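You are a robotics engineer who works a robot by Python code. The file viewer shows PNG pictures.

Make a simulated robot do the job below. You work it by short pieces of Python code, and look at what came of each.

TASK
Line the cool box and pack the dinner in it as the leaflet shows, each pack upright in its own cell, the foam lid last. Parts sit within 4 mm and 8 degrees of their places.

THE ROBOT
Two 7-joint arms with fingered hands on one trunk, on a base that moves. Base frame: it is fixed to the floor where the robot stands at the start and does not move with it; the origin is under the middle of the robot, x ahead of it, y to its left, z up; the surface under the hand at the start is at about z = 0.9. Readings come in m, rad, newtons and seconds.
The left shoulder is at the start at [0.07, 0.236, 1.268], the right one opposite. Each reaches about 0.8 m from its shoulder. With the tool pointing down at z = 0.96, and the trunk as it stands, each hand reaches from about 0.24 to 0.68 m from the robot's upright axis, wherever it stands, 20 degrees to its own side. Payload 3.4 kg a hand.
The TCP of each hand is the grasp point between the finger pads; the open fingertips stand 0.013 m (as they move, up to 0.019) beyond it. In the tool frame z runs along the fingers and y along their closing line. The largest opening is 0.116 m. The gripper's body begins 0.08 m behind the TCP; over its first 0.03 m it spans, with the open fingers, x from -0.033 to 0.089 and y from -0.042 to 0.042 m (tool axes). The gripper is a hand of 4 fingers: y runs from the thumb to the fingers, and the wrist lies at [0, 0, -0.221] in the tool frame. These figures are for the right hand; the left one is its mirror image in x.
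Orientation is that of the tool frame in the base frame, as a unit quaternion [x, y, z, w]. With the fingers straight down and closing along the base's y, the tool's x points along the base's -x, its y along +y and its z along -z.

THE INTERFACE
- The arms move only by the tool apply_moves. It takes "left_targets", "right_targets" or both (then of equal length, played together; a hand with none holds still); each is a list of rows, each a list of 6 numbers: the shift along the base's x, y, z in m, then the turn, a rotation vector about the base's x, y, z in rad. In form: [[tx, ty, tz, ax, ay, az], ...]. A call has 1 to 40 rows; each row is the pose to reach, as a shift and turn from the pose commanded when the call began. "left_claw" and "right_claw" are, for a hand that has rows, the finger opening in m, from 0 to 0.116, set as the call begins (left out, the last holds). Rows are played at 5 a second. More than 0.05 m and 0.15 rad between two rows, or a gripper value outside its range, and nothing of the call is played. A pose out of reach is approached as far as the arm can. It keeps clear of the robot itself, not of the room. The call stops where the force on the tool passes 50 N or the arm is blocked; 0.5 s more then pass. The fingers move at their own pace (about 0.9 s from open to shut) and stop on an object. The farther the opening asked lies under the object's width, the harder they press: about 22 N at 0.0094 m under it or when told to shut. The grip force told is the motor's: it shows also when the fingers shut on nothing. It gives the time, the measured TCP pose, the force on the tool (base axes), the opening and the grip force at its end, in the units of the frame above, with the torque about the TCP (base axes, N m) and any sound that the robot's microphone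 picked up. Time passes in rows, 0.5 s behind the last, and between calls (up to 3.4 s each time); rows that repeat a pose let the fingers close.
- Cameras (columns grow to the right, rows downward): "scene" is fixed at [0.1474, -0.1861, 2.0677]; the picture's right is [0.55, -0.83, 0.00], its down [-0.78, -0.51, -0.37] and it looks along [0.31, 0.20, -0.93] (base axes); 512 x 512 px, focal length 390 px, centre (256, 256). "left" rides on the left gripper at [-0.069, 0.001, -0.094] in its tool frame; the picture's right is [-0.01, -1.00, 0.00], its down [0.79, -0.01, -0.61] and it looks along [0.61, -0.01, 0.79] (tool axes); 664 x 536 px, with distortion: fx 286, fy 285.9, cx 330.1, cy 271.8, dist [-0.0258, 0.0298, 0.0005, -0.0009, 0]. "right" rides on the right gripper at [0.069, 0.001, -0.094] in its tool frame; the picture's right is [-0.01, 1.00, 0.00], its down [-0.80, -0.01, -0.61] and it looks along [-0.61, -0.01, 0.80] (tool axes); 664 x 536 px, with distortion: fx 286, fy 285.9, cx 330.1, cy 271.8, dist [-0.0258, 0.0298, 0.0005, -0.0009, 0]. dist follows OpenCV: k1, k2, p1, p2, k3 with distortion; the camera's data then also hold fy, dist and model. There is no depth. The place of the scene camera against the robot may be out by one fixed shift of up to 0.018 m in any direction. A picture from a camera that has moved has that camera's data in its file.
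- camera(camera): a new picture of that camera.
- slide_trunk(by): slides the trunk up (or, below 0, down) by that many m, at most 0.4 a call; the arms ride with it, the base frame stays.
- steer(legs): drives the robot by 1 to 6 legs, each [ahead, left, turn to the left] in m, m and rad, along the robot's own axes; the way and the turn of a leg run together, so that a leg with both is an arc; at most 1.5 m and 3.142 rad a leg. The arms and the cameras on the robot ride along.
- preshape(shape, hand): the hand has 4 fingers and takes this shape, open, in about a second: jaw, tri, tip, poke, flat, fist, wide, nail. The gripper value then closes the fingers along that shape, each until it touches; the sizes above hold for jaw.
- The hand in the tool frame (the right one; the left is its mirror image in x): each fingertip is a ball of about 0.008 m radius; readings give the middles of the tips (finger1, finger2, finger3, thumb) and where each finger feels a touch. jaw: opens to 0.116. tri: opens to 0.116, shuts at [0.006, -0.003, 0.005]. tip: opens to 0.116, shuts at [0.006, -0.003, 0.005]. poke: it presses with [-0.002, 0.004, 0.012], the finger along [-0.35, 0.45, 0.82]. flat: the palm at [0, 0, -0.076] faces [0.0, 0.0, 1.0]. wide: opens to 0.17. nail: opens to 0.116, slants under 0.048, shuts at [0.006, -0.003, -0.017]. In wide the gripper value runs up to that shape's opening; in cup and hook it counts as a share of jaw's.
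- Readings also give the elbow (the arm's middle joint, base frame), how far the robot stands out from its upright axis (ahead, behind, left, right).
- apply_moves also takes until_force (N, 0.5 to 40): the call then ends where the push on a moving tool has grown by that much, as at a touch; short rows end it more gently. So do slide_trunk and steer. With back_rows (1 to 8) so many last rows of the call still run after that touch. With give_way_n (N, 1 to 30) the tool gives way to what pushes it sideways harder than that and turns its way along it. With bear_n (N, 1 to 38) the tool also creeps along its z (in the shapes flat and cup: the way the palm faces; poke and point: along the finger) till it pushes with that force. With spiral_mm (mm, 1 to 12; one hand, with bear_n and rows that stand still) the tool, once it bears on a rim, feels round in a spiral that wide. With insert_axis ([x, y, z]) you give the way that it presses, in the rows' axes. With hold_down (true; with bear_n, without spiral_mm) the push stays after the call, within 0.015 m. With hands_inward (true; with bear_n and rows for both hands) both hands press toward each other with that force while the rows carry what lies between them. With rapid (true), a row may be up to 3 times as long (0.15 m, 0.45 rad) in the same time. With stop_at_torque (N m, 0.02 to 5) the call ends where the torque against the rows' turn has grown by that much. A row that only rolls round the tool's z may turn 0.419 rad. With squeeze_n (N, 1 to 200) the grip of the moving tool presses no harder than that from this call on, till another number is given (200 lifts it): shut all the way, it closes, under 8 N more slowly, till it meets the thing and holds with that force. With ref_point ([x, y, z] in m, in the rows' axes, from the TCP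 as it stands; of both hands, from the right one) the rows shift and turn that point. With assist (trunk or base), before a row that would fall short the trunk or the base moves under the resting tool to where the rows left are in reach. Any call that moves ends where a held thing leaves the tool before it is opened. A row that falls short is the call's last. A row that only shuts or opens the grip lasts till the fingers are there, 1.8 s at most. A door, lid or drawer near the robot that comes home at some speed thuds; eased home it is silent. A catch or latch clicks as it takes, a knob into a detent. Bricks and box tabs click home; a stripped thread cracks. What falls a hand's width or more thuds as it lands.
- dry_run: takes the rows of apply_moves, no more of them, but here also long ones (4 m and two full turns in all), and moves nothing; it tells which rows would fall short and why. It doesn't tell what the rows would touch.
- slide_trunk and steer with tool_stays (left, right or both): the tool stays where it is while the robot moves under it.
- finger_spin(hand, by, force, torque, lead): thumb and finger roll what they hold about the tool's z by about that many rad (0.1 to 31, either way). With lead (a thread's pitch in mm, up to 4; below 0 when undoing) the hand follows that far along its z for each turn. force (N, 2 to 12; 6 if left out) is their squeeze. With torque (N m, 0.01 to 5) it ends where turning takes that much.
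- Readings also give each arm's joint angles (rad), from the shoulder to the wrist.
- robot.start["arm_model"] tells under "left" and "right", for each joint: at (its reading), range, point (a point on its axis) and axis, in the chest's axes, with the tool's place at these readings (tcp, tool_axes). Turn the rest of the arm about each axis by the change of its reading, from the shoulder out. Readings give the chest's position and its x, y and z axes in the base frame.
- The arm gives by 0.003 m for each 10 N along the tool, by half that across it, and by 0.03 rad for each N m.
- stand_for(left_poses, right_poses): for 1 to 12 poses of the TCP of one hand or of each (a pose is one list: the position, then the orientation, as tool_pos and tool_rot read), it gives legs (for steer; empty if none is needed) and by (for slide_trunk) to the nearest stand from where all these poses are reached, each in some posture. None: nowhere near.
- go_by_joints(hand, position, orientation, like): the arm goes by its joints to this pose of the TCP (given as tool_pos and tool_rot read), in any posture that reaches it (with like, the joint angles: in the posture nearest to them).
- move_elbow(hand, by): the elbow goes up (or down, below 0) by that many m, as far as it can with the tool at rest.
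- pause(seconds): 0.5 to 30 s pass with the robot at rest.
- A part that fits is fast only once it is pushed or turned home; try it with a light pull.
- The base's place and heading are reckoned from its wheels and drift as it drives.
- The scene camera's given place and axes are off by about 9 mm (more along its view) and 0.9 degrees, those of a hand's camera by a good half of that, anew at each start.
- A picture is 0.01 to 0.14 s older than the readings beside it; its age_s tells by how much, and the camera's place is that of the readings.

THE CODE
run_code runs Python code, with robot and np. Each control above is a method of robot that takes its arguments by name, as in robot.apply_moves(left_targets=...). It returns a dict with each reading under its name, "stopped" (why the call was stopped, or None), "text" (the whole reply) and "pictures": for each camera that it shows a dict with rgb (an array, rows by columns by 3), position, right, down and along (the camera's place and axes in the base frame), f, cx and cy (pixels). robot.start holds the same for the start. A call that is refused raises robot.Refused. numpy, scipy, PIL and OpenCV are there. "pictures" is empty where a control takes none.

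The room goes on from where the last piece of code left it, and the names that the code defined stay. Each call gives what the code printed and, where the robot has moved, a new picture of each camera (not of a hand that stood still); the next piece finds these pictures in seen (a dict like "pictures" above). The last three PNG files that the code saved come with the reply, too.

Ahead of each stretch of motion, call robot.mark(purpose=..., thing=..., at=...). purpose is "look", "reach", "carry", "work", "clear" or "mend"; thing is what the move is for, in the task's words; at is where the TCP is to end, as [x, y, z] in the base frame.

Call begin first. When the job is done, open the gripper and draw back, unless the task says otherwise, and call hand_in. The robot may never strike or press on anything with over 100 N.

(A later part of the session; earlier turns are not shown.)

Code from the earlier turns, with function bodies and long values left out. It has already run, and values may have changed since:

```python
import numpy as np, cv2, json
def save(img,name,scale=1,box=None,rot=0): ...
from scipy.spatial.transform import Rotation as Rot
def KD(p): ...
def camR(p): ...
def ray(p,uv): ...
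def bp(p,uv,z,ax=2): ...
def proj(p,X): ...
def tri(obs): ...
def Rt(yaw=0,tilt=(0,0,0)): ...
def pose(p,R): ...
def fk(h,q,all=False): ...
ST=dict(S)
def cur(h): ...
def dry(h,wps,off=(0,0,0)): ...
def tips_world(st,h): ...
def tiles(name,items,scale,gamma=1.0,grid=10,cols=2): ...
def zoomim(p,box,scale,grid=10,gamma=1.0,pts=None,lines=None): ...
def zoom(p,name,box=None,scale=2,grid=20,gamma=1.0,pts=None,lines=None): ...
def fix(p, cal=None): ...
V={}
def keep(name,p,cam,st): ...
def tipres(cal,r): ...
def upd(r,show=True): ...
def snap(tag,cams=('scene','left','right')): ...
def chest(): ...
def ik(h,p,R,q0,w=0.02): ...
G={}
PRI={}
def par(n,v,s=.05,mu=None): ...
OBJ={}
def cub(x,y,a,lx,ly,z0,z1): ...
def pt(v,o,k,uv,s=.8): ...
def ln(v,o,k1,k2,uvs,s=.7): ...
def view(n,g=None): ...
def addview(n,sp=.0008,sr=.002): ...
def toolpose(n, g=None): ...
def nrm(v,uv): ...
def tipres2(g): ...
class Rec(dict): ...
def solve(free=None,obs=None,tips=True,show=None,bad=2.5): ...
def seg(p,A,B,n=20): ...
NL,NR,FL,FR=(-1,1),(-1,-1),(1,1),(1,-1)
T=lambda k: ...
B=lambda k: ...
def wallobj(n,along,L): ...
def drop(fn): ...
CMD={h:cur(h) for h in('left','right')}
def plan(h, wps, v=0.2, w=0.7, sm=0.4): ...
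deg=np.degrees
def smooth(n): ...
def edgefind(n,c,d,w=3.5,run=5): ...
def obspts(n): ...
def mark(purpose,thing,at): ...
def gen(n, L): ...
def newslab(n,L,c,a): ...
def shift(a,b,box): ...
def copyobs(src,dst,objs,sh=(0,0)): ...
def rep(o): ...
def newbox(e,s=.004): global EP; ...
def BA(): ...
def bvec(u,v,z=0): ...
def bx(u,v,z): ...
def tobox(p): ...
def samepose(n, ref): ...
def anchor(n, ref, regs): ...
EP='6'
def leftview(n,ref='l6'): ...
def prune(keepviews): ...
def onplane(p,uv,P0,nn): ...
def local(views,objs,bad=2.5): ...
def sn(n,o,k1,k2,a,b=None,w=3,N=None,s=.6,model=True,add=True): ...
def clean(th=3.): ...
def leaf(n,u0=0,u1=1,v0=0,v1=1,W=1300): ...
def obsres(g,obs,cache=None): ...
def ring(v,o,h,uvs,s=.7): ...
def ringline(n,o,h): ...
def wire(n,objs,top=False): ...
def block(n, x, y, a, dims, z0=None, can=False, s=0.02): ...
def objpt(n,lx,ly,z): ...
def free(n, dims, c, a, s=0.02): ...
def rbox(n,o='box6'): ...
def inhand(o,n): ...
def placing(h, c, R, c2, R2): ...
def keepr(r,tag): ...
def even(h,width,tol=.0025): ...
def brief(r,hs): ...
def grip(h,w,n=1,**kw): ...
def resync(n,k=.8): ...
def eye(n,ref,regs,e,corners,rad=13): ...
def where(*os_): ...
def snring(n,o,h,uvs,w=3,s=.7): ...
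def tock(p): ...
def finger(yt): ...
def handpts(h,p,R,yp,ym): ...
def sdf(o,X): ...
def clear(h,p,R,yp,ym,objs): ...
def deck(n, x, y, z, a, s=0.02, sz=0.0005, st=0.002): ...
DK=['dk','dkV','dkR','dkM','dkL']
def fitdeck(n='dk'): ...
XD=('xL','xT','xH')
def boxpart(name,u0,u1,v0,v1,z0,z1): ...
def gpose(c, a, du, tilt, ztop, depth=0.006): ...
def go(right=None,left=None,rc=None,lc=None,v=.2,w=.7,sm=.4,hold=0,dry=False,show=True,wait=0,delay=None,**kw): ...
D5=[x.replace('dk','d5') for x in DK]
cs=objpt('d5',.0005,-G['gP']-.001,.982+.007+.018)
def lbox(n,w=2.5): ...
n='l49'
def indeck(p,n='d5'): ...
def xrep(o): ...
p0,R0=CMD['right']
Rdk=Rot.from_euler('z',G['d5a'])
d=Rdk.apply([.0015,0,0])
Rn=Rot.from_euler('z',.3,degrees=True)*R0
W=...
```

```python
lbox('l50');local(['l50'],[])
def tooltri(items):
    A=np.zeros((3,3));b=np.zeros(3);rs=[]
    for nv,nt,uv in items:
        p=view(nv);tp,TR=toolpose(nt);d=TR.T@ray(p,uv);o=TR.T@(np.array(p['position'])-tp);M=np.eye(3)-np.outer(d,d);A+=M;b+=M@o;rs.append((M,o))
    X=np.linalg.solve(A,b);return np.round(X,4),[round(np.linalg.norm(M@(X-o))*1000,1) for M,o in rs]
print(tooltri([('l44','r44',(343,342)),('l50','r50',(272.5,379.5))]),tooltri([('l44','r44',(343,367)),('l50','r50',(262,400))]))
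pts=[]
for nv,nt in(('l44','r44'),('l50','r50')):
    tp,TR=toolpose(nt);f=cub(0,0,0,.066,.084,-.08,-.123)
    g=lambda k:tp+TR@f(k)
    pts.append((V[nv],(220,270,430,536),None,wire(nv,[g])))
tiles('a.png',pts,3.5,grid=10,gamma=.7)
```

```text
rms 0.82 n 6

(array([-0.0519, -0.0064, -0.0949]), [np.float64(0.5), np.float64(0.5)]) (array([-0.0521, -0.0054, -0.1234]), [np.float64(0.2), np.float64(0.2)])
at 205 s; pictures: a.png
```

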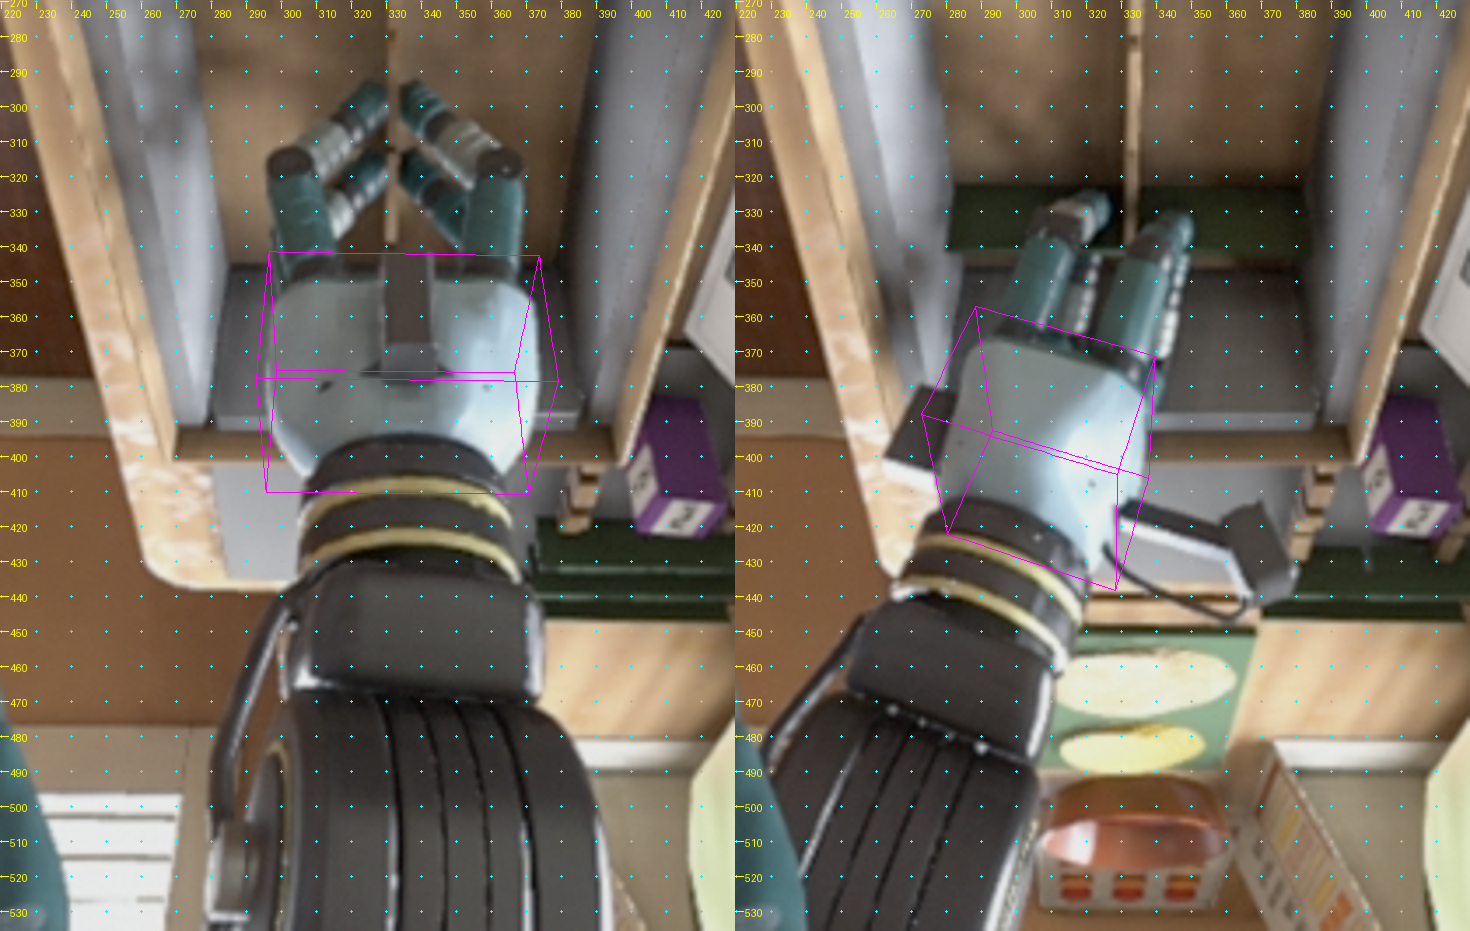

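```python
def handpts(h,p,R,yp,ym):
    out=[];sx=1 if h=='right' else -1
    for s,yt in((1,yp),(-1,ym)):
        M,Pp,Dp,Tp=finger(yt)
        for x in(-.019,.019):
            for A,Bq,r in((Tp,Dp,.0079),(Dp,Pp,.0088),(Pp,M,.0097)):
                for t in np.linspace(0,1,10): q=A+t*(Bq-A);out.append([x,s*q[0],q[1],r])
    for z in(-.086,-.1,-.117):
      for x in np.linspace(-.027,.027,5):
        for y in np.linspace(-.036,.036,5): out.append([x,y,z,.006])
    for x in(.06,.083):
        for y in(-.02,0,.02): out.append([sx*x,y,-.086,.006])
    for z in np.linspace(-.097,-.121,6):
        for y in(-.005,.005): out.append([-sx*.050,y,z,.002])
    out=np.array(out);return np.array(p)+R.apply(out[:,:3]),out[:,3]
pg,Rg=gpose((G['g2x'],G['g2y']+.0008),G['g2a'],0,21,.946,.005)
print(clear('right',pg,Rg,.015,.015,['g3','rail']))
p0,R0=CMD['right']
W=[(p0+[0,0,.03],R0,.1),(p0+[0,-.01,.115],R0),(np.array([.56,-.20,1.09]),R0),(pg+[-.03,.025,.085],Rg),(pg+[0,0,.035],Rg,.12)]
go(right=W+[(pg,Rg)],dry=True)
mark('clear','first cross divider',p0+[0,0,.1])
grip('right',.014,squeeze_n=200)
if ST['right_opening']>.011:
    mark('reach','second cross divider',pg)
    go(right=W)
snap('51')
addview('r51')
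zoom(V['r51'],'a.png',(200,30,560,400),scale=2.8,grid=10,gamma=.6,lines=wire('r51',['g2','g3'],top=True))
zoom(V['l51'],'b.png',(250,250,420,400),scale=6,grid=10,gamma=.7)
```

```text
{'g3': 0.8, 'rail': 21.1}
21 ['every row is in reach']
t=206.3 stopped=None
 r pos [ 0.5079 -0.0422  0.9736] ypr [-177.5   17.     0.4] F [-0.06, -0.06, 0.18] open 0.0155 grip 0.0 touch None
t=211.7 stopped=None
 r pos [ 0.7106 -0.4722  0.9742] ypr [-178.8   20.9    0.3] F [-0.7, 0.5, 0.5] open 0.0130 grip 0.0 touch None
  r meas-cmd mm [-0.7 -0.8  1.3] deg [-0.32  0.13 -0.02]
at 212 s; pictures: scene, right, a.png, b.png
```

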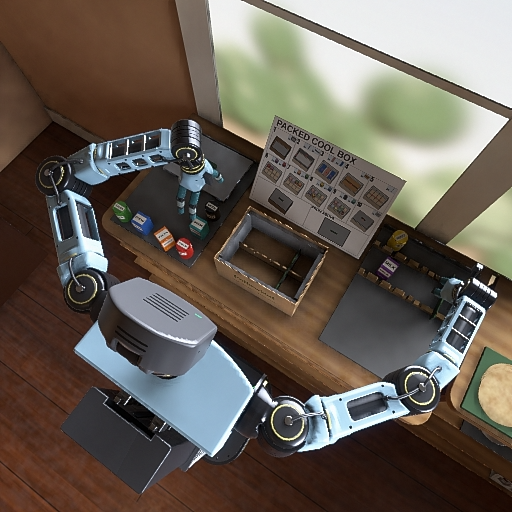

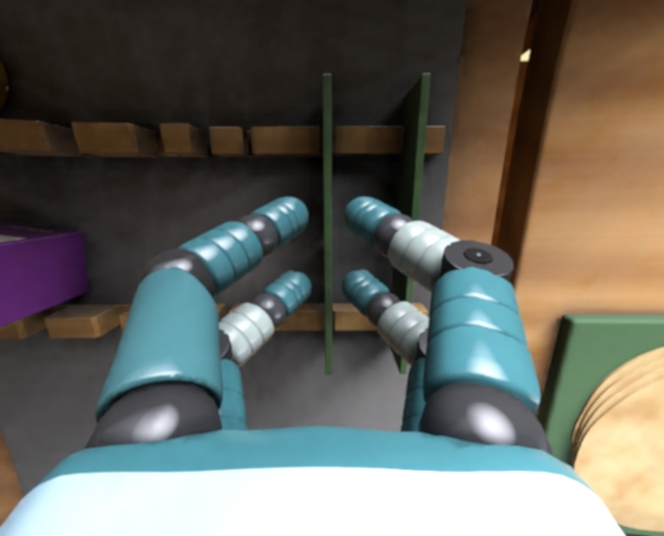

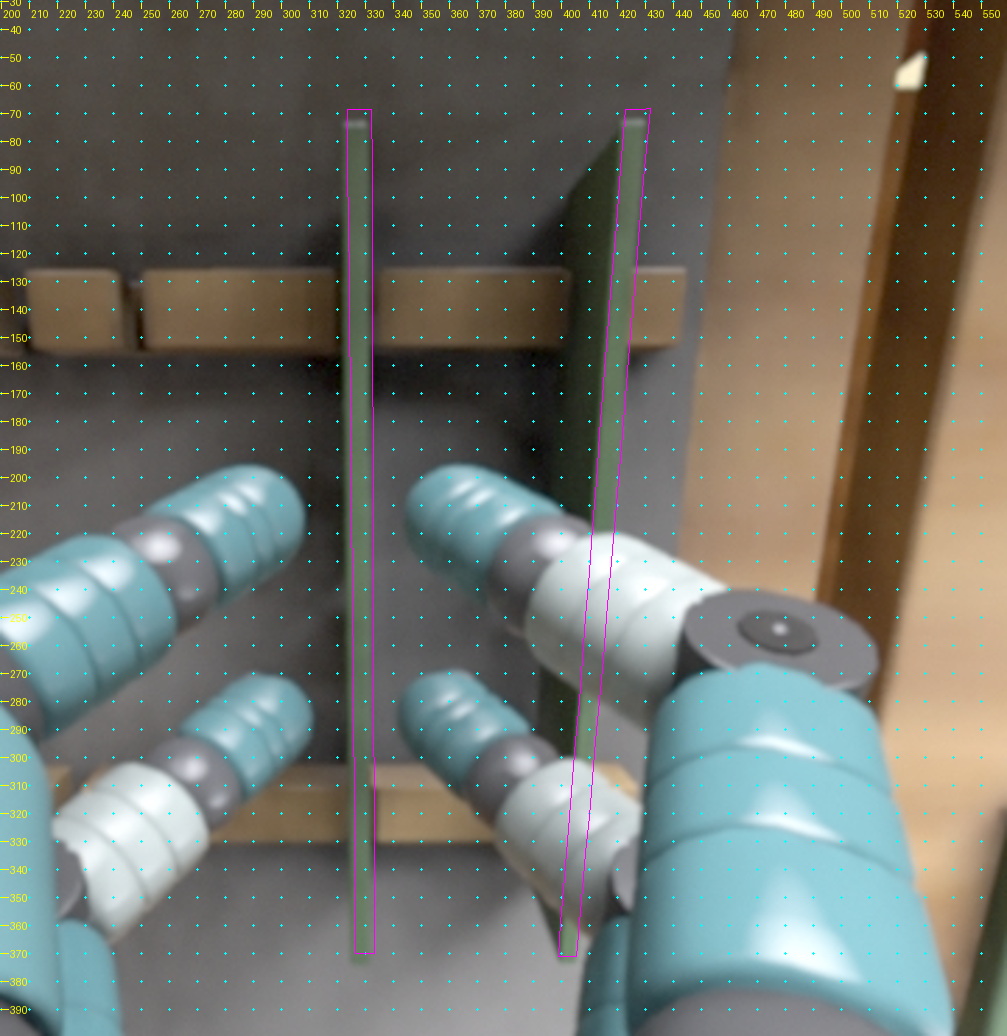

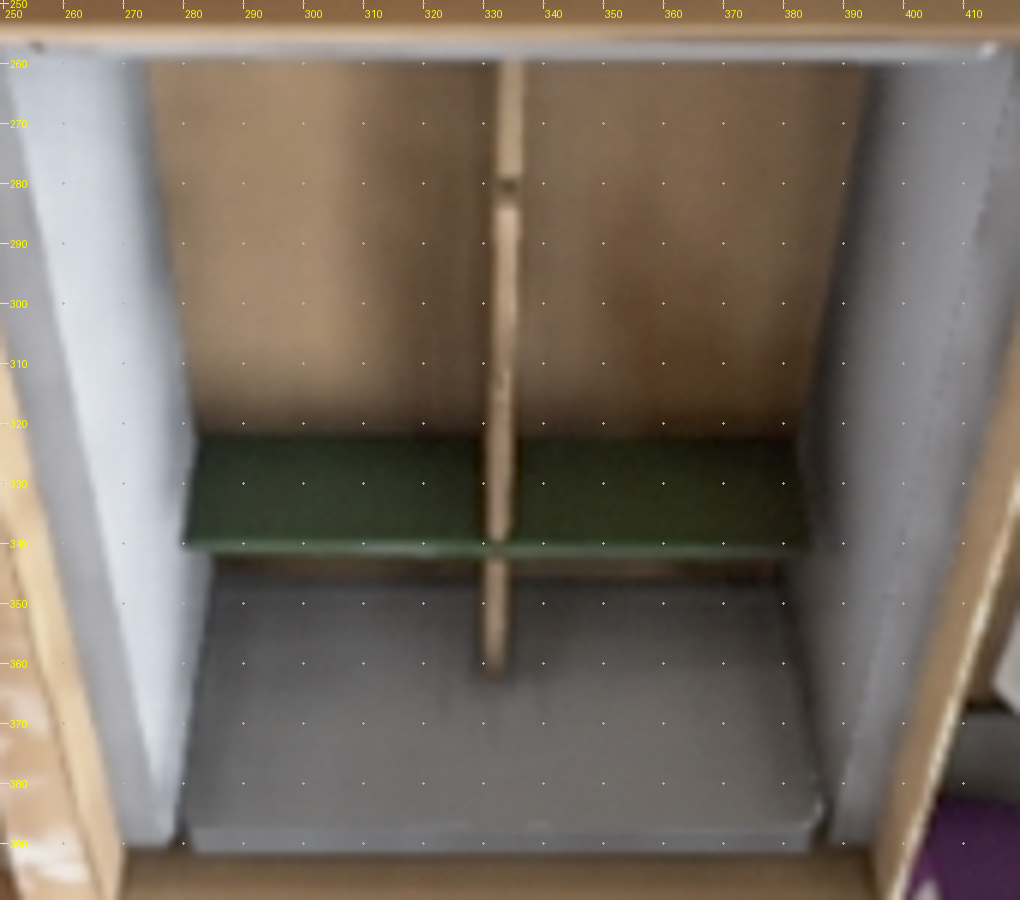

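```python
n='r51'
for i in range(3): PRI[f'{n}_{i}']=(0,.0013)
for i,k,u,v in((2,T(FL),322.2,74),(2,T(FR),330.7,74),(3,T(FL),422,73.3),(3,T(FR),430.3,73.3),(2,T(NL),325.3,373.5),(2,T(NR),331.3,373.5),(3,T(NL),399,373.3),(3,T(NR),405,373.3)): pt(n,f'g{i}',k,(u,v),.6)
local([n],[]);resync(n,.7)
lbox('l51');n='l51'
deck('d6',G['d5x'],G['d5y'],G['d5z'],G['d5a'],s=.003,sz=.0002,st=.001);D6=[x.replace('dk','d6') for x in DK]
def ldeck(n,d,marks):
    sn(n,d,T(NL),T(NR),(274,270),(281,315),w=2,model=False)
    sn(n,d+'V',T(NL),T(NR),(332.3,265),(330.3,355),w=1.5,model=False,N=5);sn(n,d+'V',T(FL),T(FR),(336.5,265),(334,355),w=1.5,model=False,N=5)
    for o,k,uv in marks: pt(n,d+o,k,uv)
ldeck(n,'d6',[('V',(0,-1,1),(331.9,362.3)),('L',(0,1,1),(334,279)),('L',(0,-1,1),(334,283.8))])
local([n],['d6']);where('d6')
go(right=[(pg+[0,0,.018],Rg,.05),(pg,Rg,.05)],sm=.2)
snap('52',('right',))
zoom(V['r52'],'a.png',(150,0,550,430),scale=2.4,grid=0,gamma=.7)
```

```text
rms 1.01 n 6

resync right [0.2 0.5 1.7] [-0.14  0.25 -0.19]
rms 0.6 n 12
d6x=0.5063(0.4) d6y=0.0162(0.9) d6z=0.9428(0.2) d6a=0.0376(4.1) d6p=0.0000(1.0) d6r=0.0001(1.0)
d6 [-0.8 -1.9] yaw -0.63
t=213.3 stopped=None
 r pos [ 0.7108 -0.4726  0.9387] ypr [-178.8   20.9    0.2] F [0.7, -0.3, -0.4] open 0.0130 grip 0.1 touch None
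  r meas-cmd mm [-0.5 -1.2  0.8] deg [-0.21  0.13  0.  ]
at 213 s; pictures: scene, right, a.png
```

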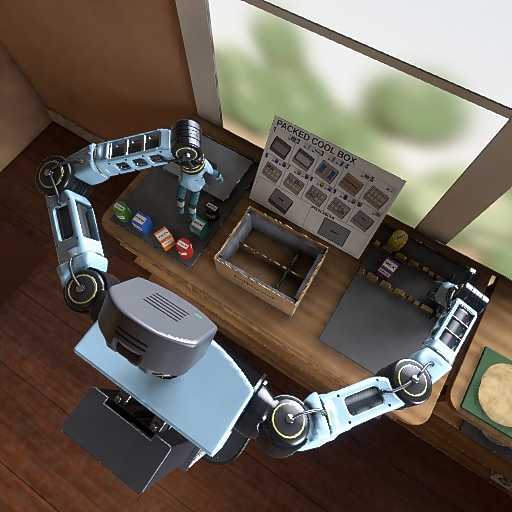

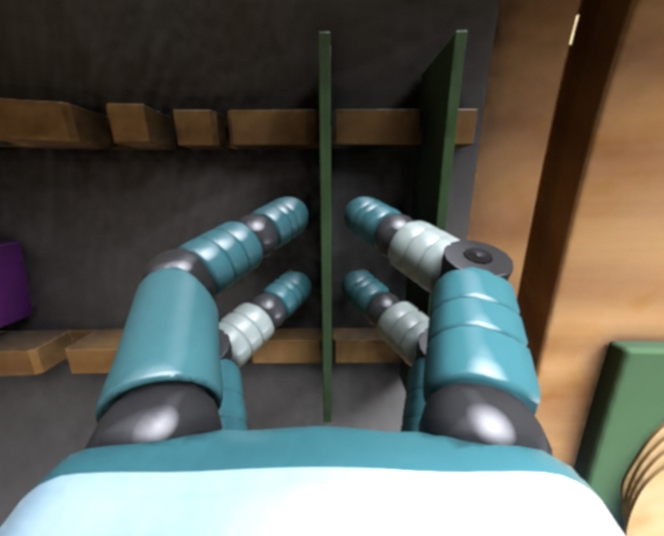

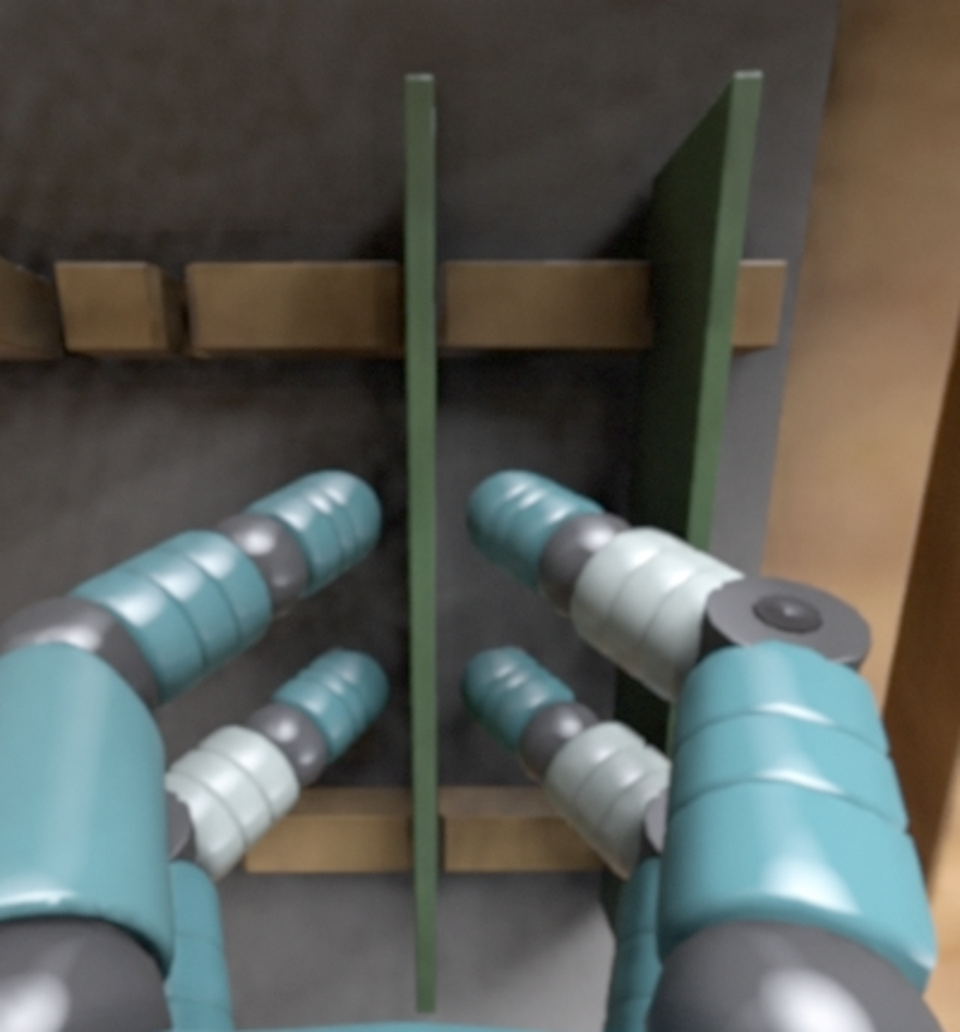

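```python
grip('right',0.0,squeeze_n=15)
ok=even('right',.004)
snap('53',('right',));addview('r53')
def divends(n,far,near):
    # far and near ends of a held divider's top edge in the right hand's picture
    im=V[n]['rgb'].astype(float);gr=im[...,1]-(im[...,0]+im[...,2])/2;out=[]
    for (u,v),sg in((far,1),(near,-1)):
        row=gr[int(v+sg*8)-2:int(v+sg*8)+3].mean(0);lum=im.sum(2)
        us=np.arange(int(u)-12,int(u)+13);w=np.clip(row[us]-.5*row[us].max(),0,None);uc=(us*w).sum()/w.sum()
        e,g=edgefind(n,np.array([uc,v]),np.array([1.,0]),5,run=2);out.append((uc,e[1]))
    return out
print(divends('r48',(325,26),(327,413)),divends('r53',(325,31),(327,421)))
tiles('a.png',[(V['r53'],(290,5,370,125)),(V['r53'],(290,320,370,440)),(V['r53'],(290,185,370,305))],6,grid=10,gamma=.6,cols=3)
```

```text
t=214.6 stopped=None
 r pos [ 0.7108 -0.4728  0.9385] ypr [-178.8   20.9    0.3] F [-0.05, -0.01, 0.12] open 0.0000 grip 15.3 touch [[0.0194, 0.0025, 0.0054], [-0.0182, 0.0025, 0.0049], [-0.0185, -0.0022, 0.0051], [0.0187, -0.001, 0.0041]]
even grip: True
[(np.float64(325.8336842105263), np.float64(24.77744121172066)), (np.float64(327.97647058823526), np.float64(413.54607795635326))] [(np.float64(327.9013933547696), np.float64(29.043444930189803)), (np.float64(327.7873303167421), np.float64(424.69065645687516))]
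at 215 s; pictures: scene, right, a.png
```

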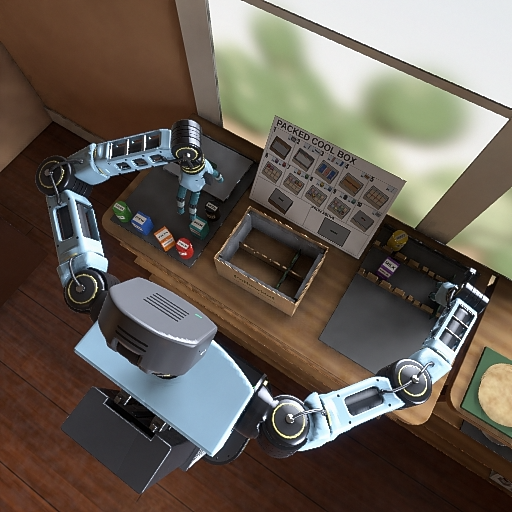

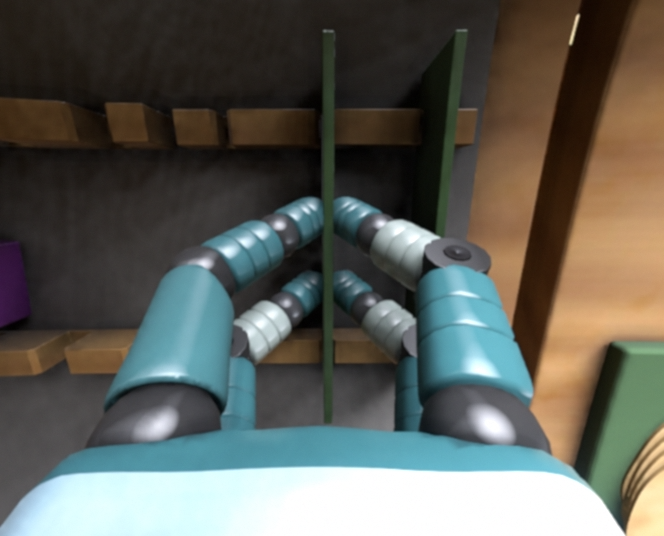

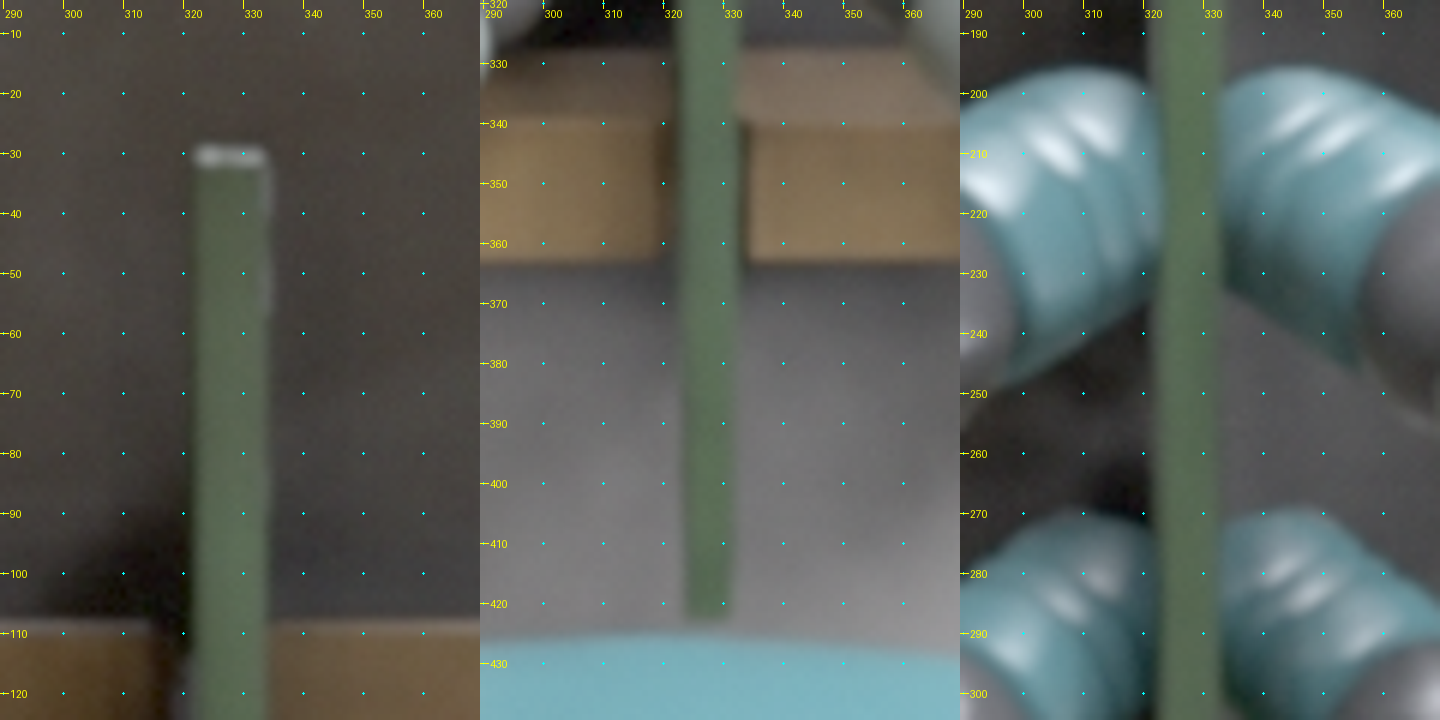

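```python
n='r53'
def held(o,src):
    free(o,XD,[G[src+k] for k in 'xyz'],G[src+'a'],.0007);PRI[o+'p']=(0,.003);PRI[o+'r']=(0,.02);PRI[o+'y']=(G[src+'y'],.002)
held('g2h','g2')
for k,u,v in((T(FL),321.7,30.5),(T(FR),334.3,30.5),(T(NL),323.7,422.7),(T(NR),331.3,422.7)): pt(n,'g2h',k,(u,v),.6)
for i,k,u,v in((3,T(FL),455.5,31),(3,T(FR),467.3,31)): pt(n,f'g{i}',k,(u,v),1.2)
local([n],['g2h']);c,R=inhand('g2h',n);resync(n,.8)
Rdk=Rot.from_euler('z',G['d6a'])
cs=objpt('d6',.0012,.0005,.981+.007+.018)
ph,Rh=placing('right',c,Rot.from_euler('z',G['g2ha']),cs,Rdk);print(ph)
p0,R0=CMD['right']
W=[(p0+[0,0,.03],R0,.08),(p0+[-.04,.06,.12],R0),(np.array([.54,-.13,1.10]),Rh),(ph+[0,-.005,.075],Rh),(ph+[0,0,.04],Rh,.12),(ph,Rh,.06)]
go(right=W,dry=True)
mark('carry','second cross divider',ph-[0,0,.043])
go(right=W)
even('right',.004)
snap('54');addview('r54')
zoom(V['r54'],'a.png',scale=1.8,grid=20,gamma=.6,lines=wire('r54',D6[1:])+wire('r54',['box30'],top=True))
zoom(V['l54'],'b.png',(250,250,420,390),scale=6.5,grid=10,gamma=.7)
tiles('c.png',[(V['r54'],(40,205,300,255)),(V['r54'],(300,205,560,255)),(V['r54'],(290,10,370,50)),(V['r54'],(290,395,370,435))],6,grid=10,gamma=.7,cols=1)
```

```text
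rms 0.35 n 12
g2hx=0.7129(0.3) g2hy=-0.4730(0.5) g2hz=0.9292(0.5) g2ha=0.0138(2.5) g2hp=0.0000(3.0) g2hr=0.0011(19.3)
tool [ 0.7121 -0.4718  0.9374] cmd [ 0.7113 -0.4714  0.9379] in hand [-2.2  1.2  7.9] obj in box [ 181.7 -500.6  929.2] ypr [-1.99  0.    0.06]
resync right [ 0.8 -0.4 -0.6] [-0.08  0.14  0.03]
[0.5066 0.018  1.0142]
24 ['every row is in reach']
t=220.8 stopped=None
 r pos [0.5037 0.0155 1.0144] ypr [-177.4   21.2    0.3] F [0.6, -0.5, -1.3] open 0.0000 grip 14.9 touch [[0.0188, 0.0024, 0.0043], [-0.0176, 0.0015, 0.0045], [-0.0189, -0.0019, 0.0037], [0.0189, -0.0006, 0.0046]]
  r meas-cmd mm [-2.9 -2.5  0.2] deg [-0.18 -0.29  0.01]
even grip: True
at 221 s; pictures: scene, right, a.png, b.png, c.png
```

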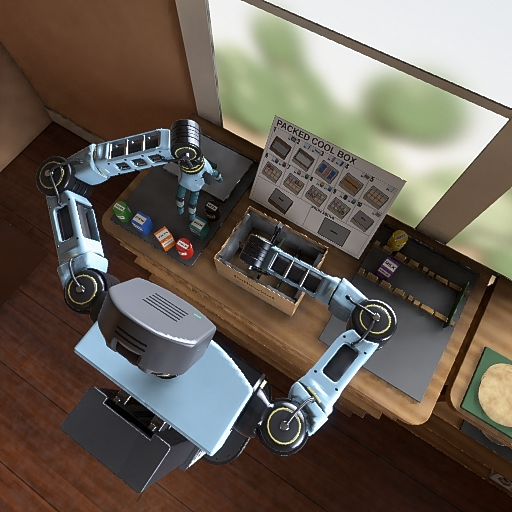

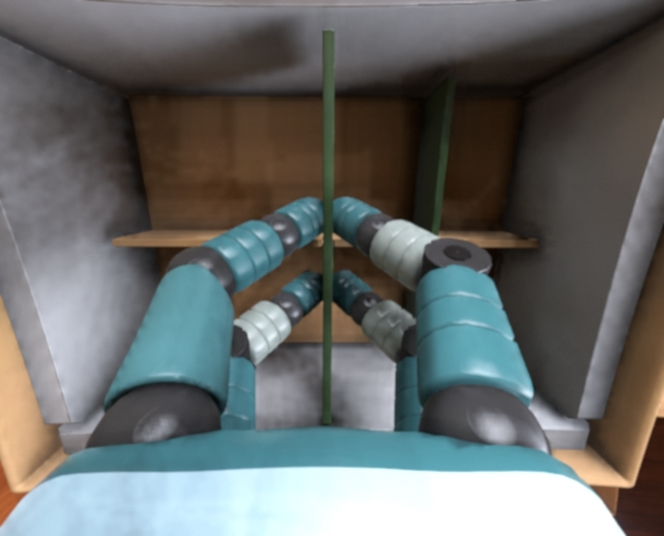

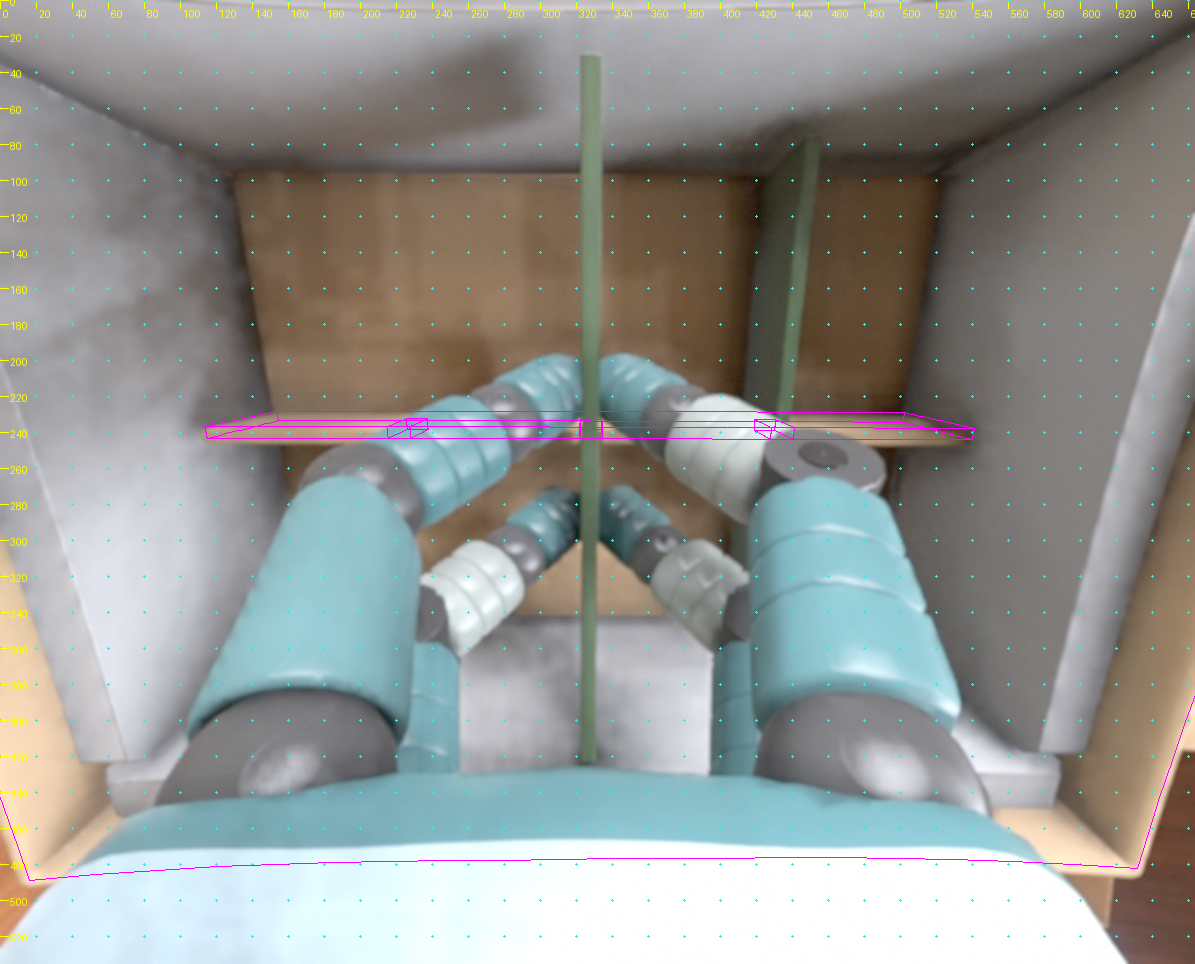

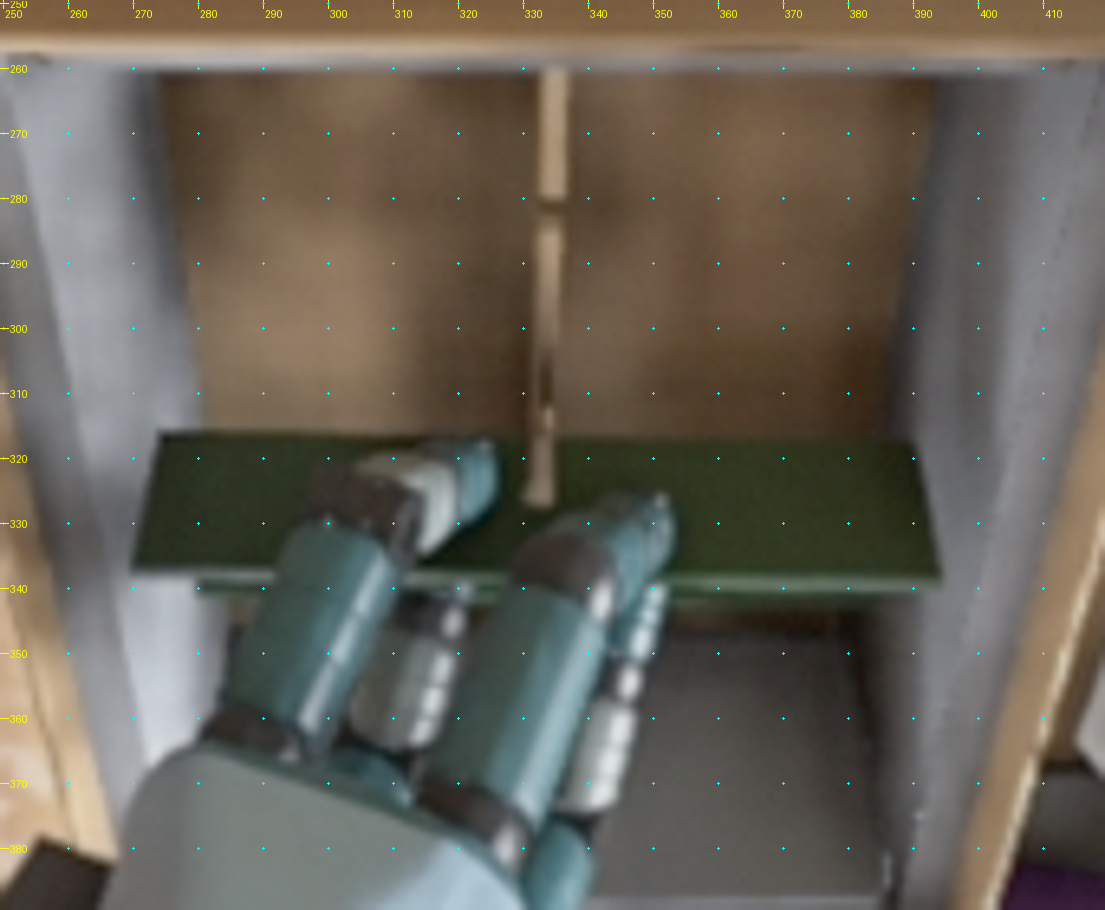

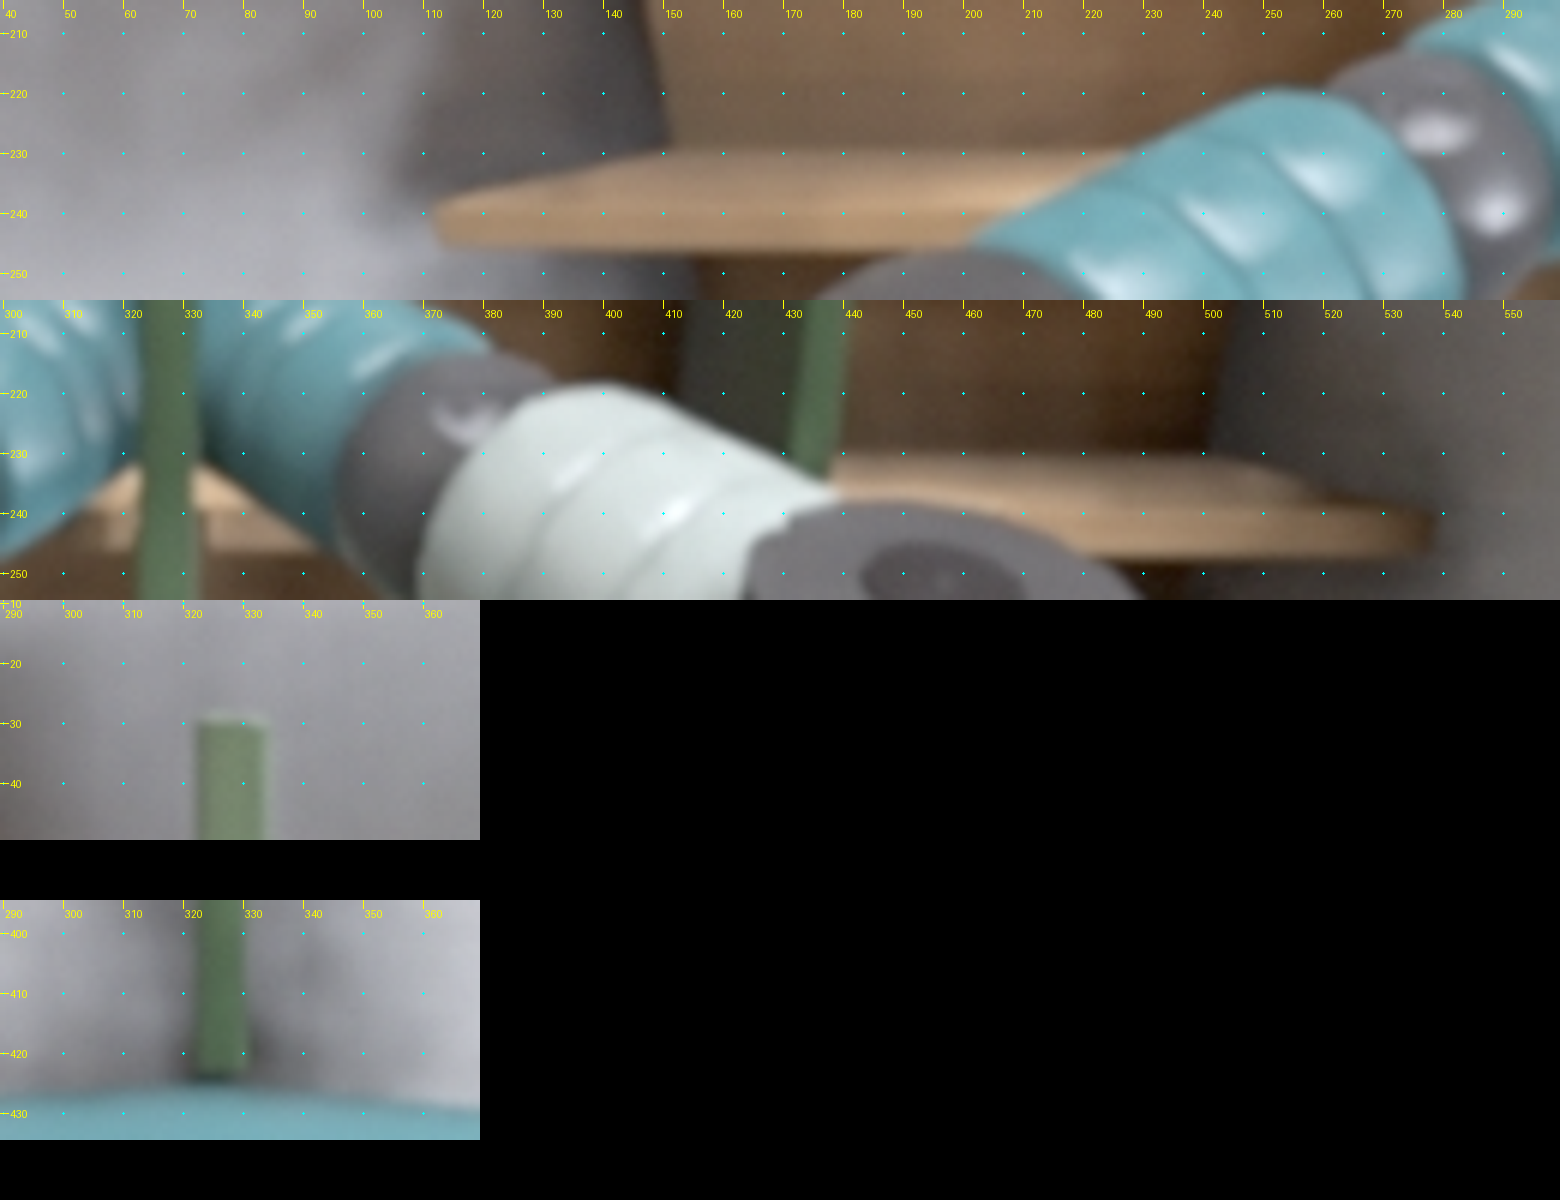

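```python
lbox('l54')
free('g2i',XD,cs,G['d6a']);PRI['g2ip']=(0,.03);PRI['g2ir']=(0,.05)
n='r54'
for i in range(3): PRI[f'{n}_{i}']=(0,.0013)
pt(n,'d6V',T(FL),(111.5,238.7));pt(n,'d6V',T(NL),(113,246));pt(n,'d6V',T(FR),(539.3,239.7));pt(n,'d6V',T(NR),(537.7,247.3));pt(n,'d6M',(-1,0,1),(325.8,246),.4)
sn(n,'d6V',T(NL),T(NR),(120,246),(180,246),w=2,model=False);sn(n,'d6V',T(NL),T(NR),(490,247.3),(530,247.3),w=2,model=False)
sn(n,'d6',T(FL),T(FR),(140,95),(310,95.5),w=3,model=False);sn(n,'d6',T(FL),T(FR),(345,96),(410,96.5),w=3,model=False)
sn(n,'d6',T(NL),T(NR),(290,342),(318,342),w=3,model=False);sn(n,'d6',T(NL),T(NR),(338,342),(365,342),w=3,model=False)
sn(n,'d6',T(FL),T(NL),(131,105),(150,220),w=3,model=False);sn(n,'d6',T(FR),T(NR),(522,105),(503,220),w=3,model=False)
pt(n,'box'+EP,T(NL),(15,492),1.2);pt(n,'box'+EP,T(NR),(633,487),1.2)
for k,u,v in((T(FL),322.2,29.7),(T(FR),334,29.7),(T(NL),322.7,422.7),(T(NR),330.5,422.7)): pt(n,'g2i',k,(u,v),.6)
n='l54'
pt(n,'g2i',B(NL),(274,315.8),.5);pt(n,'g2i',B(FL),(390,317.3),.6);pt(n,'g2i',T(NL),(270,336.7),.5);pt(n,'g2i',T(FL),(394,338),.5);pt(n,'g2i',T(FR),(394,340.3),.6)
sn(n,'d6V',T(NL),T(NR),(332.6,265),(331.6,300),w=1.5,model=False,N=4);sn(n,'d6V',T(FL),T(FR),(336.8,265),(335.5,300),w=1.5,model=False,N=4)
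pt(n,'d6L',(0,1,1),(334.3,280));pt(n,'d6L',(0,-1,1),(334.2,284.8))
local(['l51','l54','r54'],['d6','g2i']);c,R=inhand('g2i','r54');where('d6')
def xrep(o,d):
    f=OBJ[o](G);b=indeck(f((0,0,0)),d);print('bottom middle in deck',np.round(b*1000,1),'top middle',np.round(indeck(f((0,0,1)),d)*1000,1),'yaw',round(deg(G[o+'a']-G[d+'a']),2));return b
b=xrep('g2i','d6')
```

```text
rms 0.67 n 30
d6x=0.5062(0.2) d6y=0.0168(0.4) d6z=0.9427(0.2) d6a=0.0361(1.7) d6p=-0.0000(0.9) d6r=0.0003(0.9) g2ix=0.5054(0.3) g2iy=0.0160(0.5) g2iz=1.0052(0.3) g2ia=0.0323(2.2) g2ip=0.0020(5.3) g2ir=0.0222(22.6)
tool [0.5043 0.0166 1.0133] cmd [0.5066 0.018  1.0142] in hand [-1.9  0.7  8. ] obj in box [  -1.8   -2.  1005.2] ypr [-0.93  0.11  1.27]
d6 [-1.  -1.2] yaw -0.72
bottom middle in deck [-0.8 -0.4  7. ] top middle [-0.8 -1.2 41.4] yaw -0.22
at 221 s; pictures: none, as the robot has not moved
```

```python
def slotdown(b,v0,d,drift=0,dyaw=.25):
    p0,R0=CMD['right'];Rdk=Rot.from_euler('z',G[d+'a'])
    dd=Rdk.apply([-b[0],v0-b[1],0]);Rn=Rot.from_euler('z',dyaw,degrees=True)*R0;z=b[2]
    W=[(p0+dd-[0,0,z-.002],Rn,.02),(p0+dd-[0,0,z+.024],Rn,.025),(p0+dd+Rdk.apply([0,drift,-z-.035]),Rn,.02),(p0+dd+Rdk.apply([0,drift,-z-.039]),Rn,.015)]
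    z0=cur('right')[0][2];r=go(right=W,sm=.2,until_force=3)
    print('went down',(z0-cur('right')[0][2])*1000,'expected',(z+.0345)*1000)
slotdown(b-[0,.0003,0],0,'d6',.0006)
snap('55');addview('r55')
zoom(V['l55'],'b.png',(250,250,420,390),scale=6.5,grid=10,gamma=.7)
```

```text
t=223.7 stopped=stopped in row 12 (right hand): the force on the tool changed by as much as was asked; the commanded pose now lies on the row's line, as far along as the tool got
 r pos [0.5043 0.0175 0.973 ] ypr [-176.8   21.2    0.4] F [0.7, -0.1, -0.8] open 0.0000 grip 15.5 touch [[0.0191, 0.0024, 0.0051], [-0.0179, 0.0013, 0.0046], [-0.0191, -0.0022, 0.0037], [0.019, -0.0003, 0.004]]
  r meas-cmd mm [-3.1 -1.8 -0.1] deg [-0.28 -0.3   0.32]
went down 41.39999999999999 expected 41.522727498921306
at 224 s; pictures: scene, right, b.png
```

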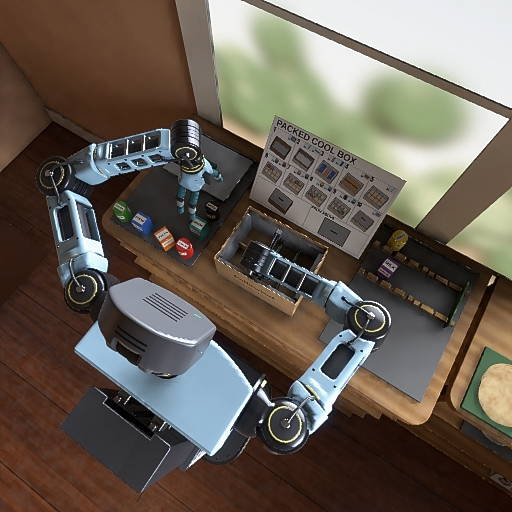

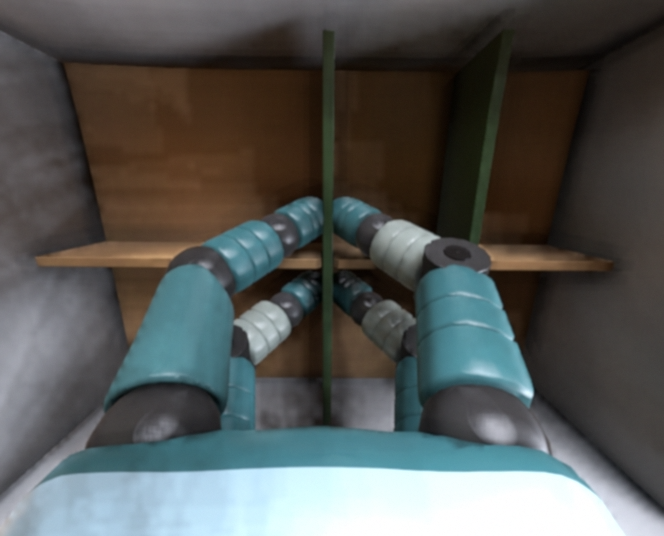

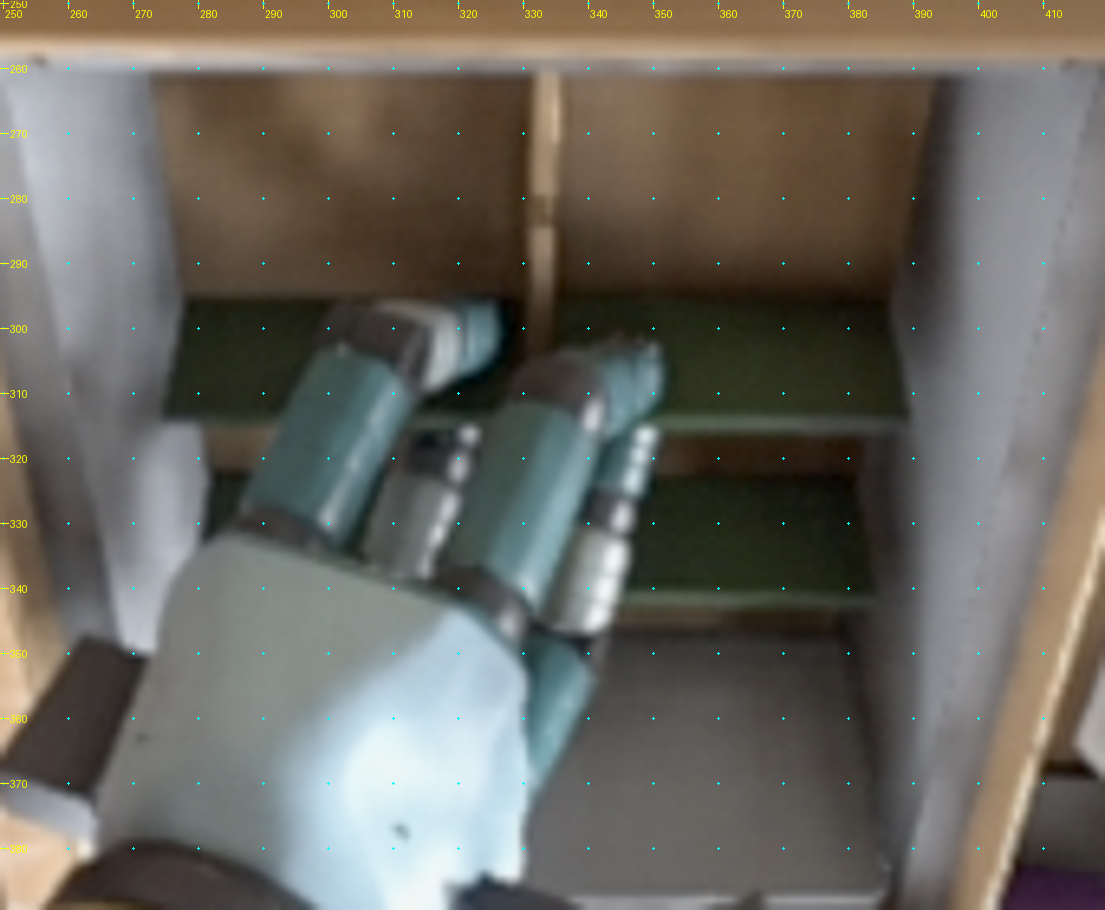

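```python
p0,R0=CMD['right']
for du,tilt in((0,24),(0,25.5),(0,27),(-.003,25),(-.033,17)):
    p,R=gpose((G['g3x'],G['g3y']),G['g3a'],du,tilt,.946,.005)
    w=p-R.apply([0,0,.221])
    pb,Rb_=gpose(bx(-.001,.0577,0),BA(),du,tilt,.981,.005)
    print(du,tilt,round(np.linalg.norm(w-[.133,-.234,1.272]),4),clear('right',p,R,.015,.015,['rail']),clear('right',pb,Rb_,.015,.015,['wN','wL','cN','cL','ld']))
    go(right=[(p0+[0,0,.12],R0),(p+[-.03,.03,.09],R),(p+[0,0,.035],R),(p,R)],dry=True)
```

```text
0 24 0.5804 {'rail': 19.3} {'wN': 13.2, 'wL': 9.1, 'cN': 8.0, 'cL': 21.9, 'ld': 2.2}
22 ['every row is in reach']
0 25.5 0.5767 {'rail': 18.6} {'wN': 10.5, 'wL': 9.1, 'cN': 5.3, 'cL': 21.9, 'ld': 1.7}
22 ['every row is in reach']
0 27 0.573 {'rail': 18.1} {'wN': 7.7, 'wL': 9.1, 'cN': 2.4, 'cL': 21.9, 'ld': 1.2}
22 ['every row is in reach']
-0.003 25 0.5754 {'rail': 16.3} {'wN': 11.4, 'wL': 9.1, 'cN': 3.4, 'cL': 21.9, 'ld': -0.3}
22 ['every row is in reach']
-0.033 17 0.5718 {'rail': -2.8} {'wN': 3.2, 'wL': 9.1, 'cN': 10.5, 'cL': 21.9, 'ld': 5.7}
21 ['every row is in reach']
at 224 s; pictures: scene
```

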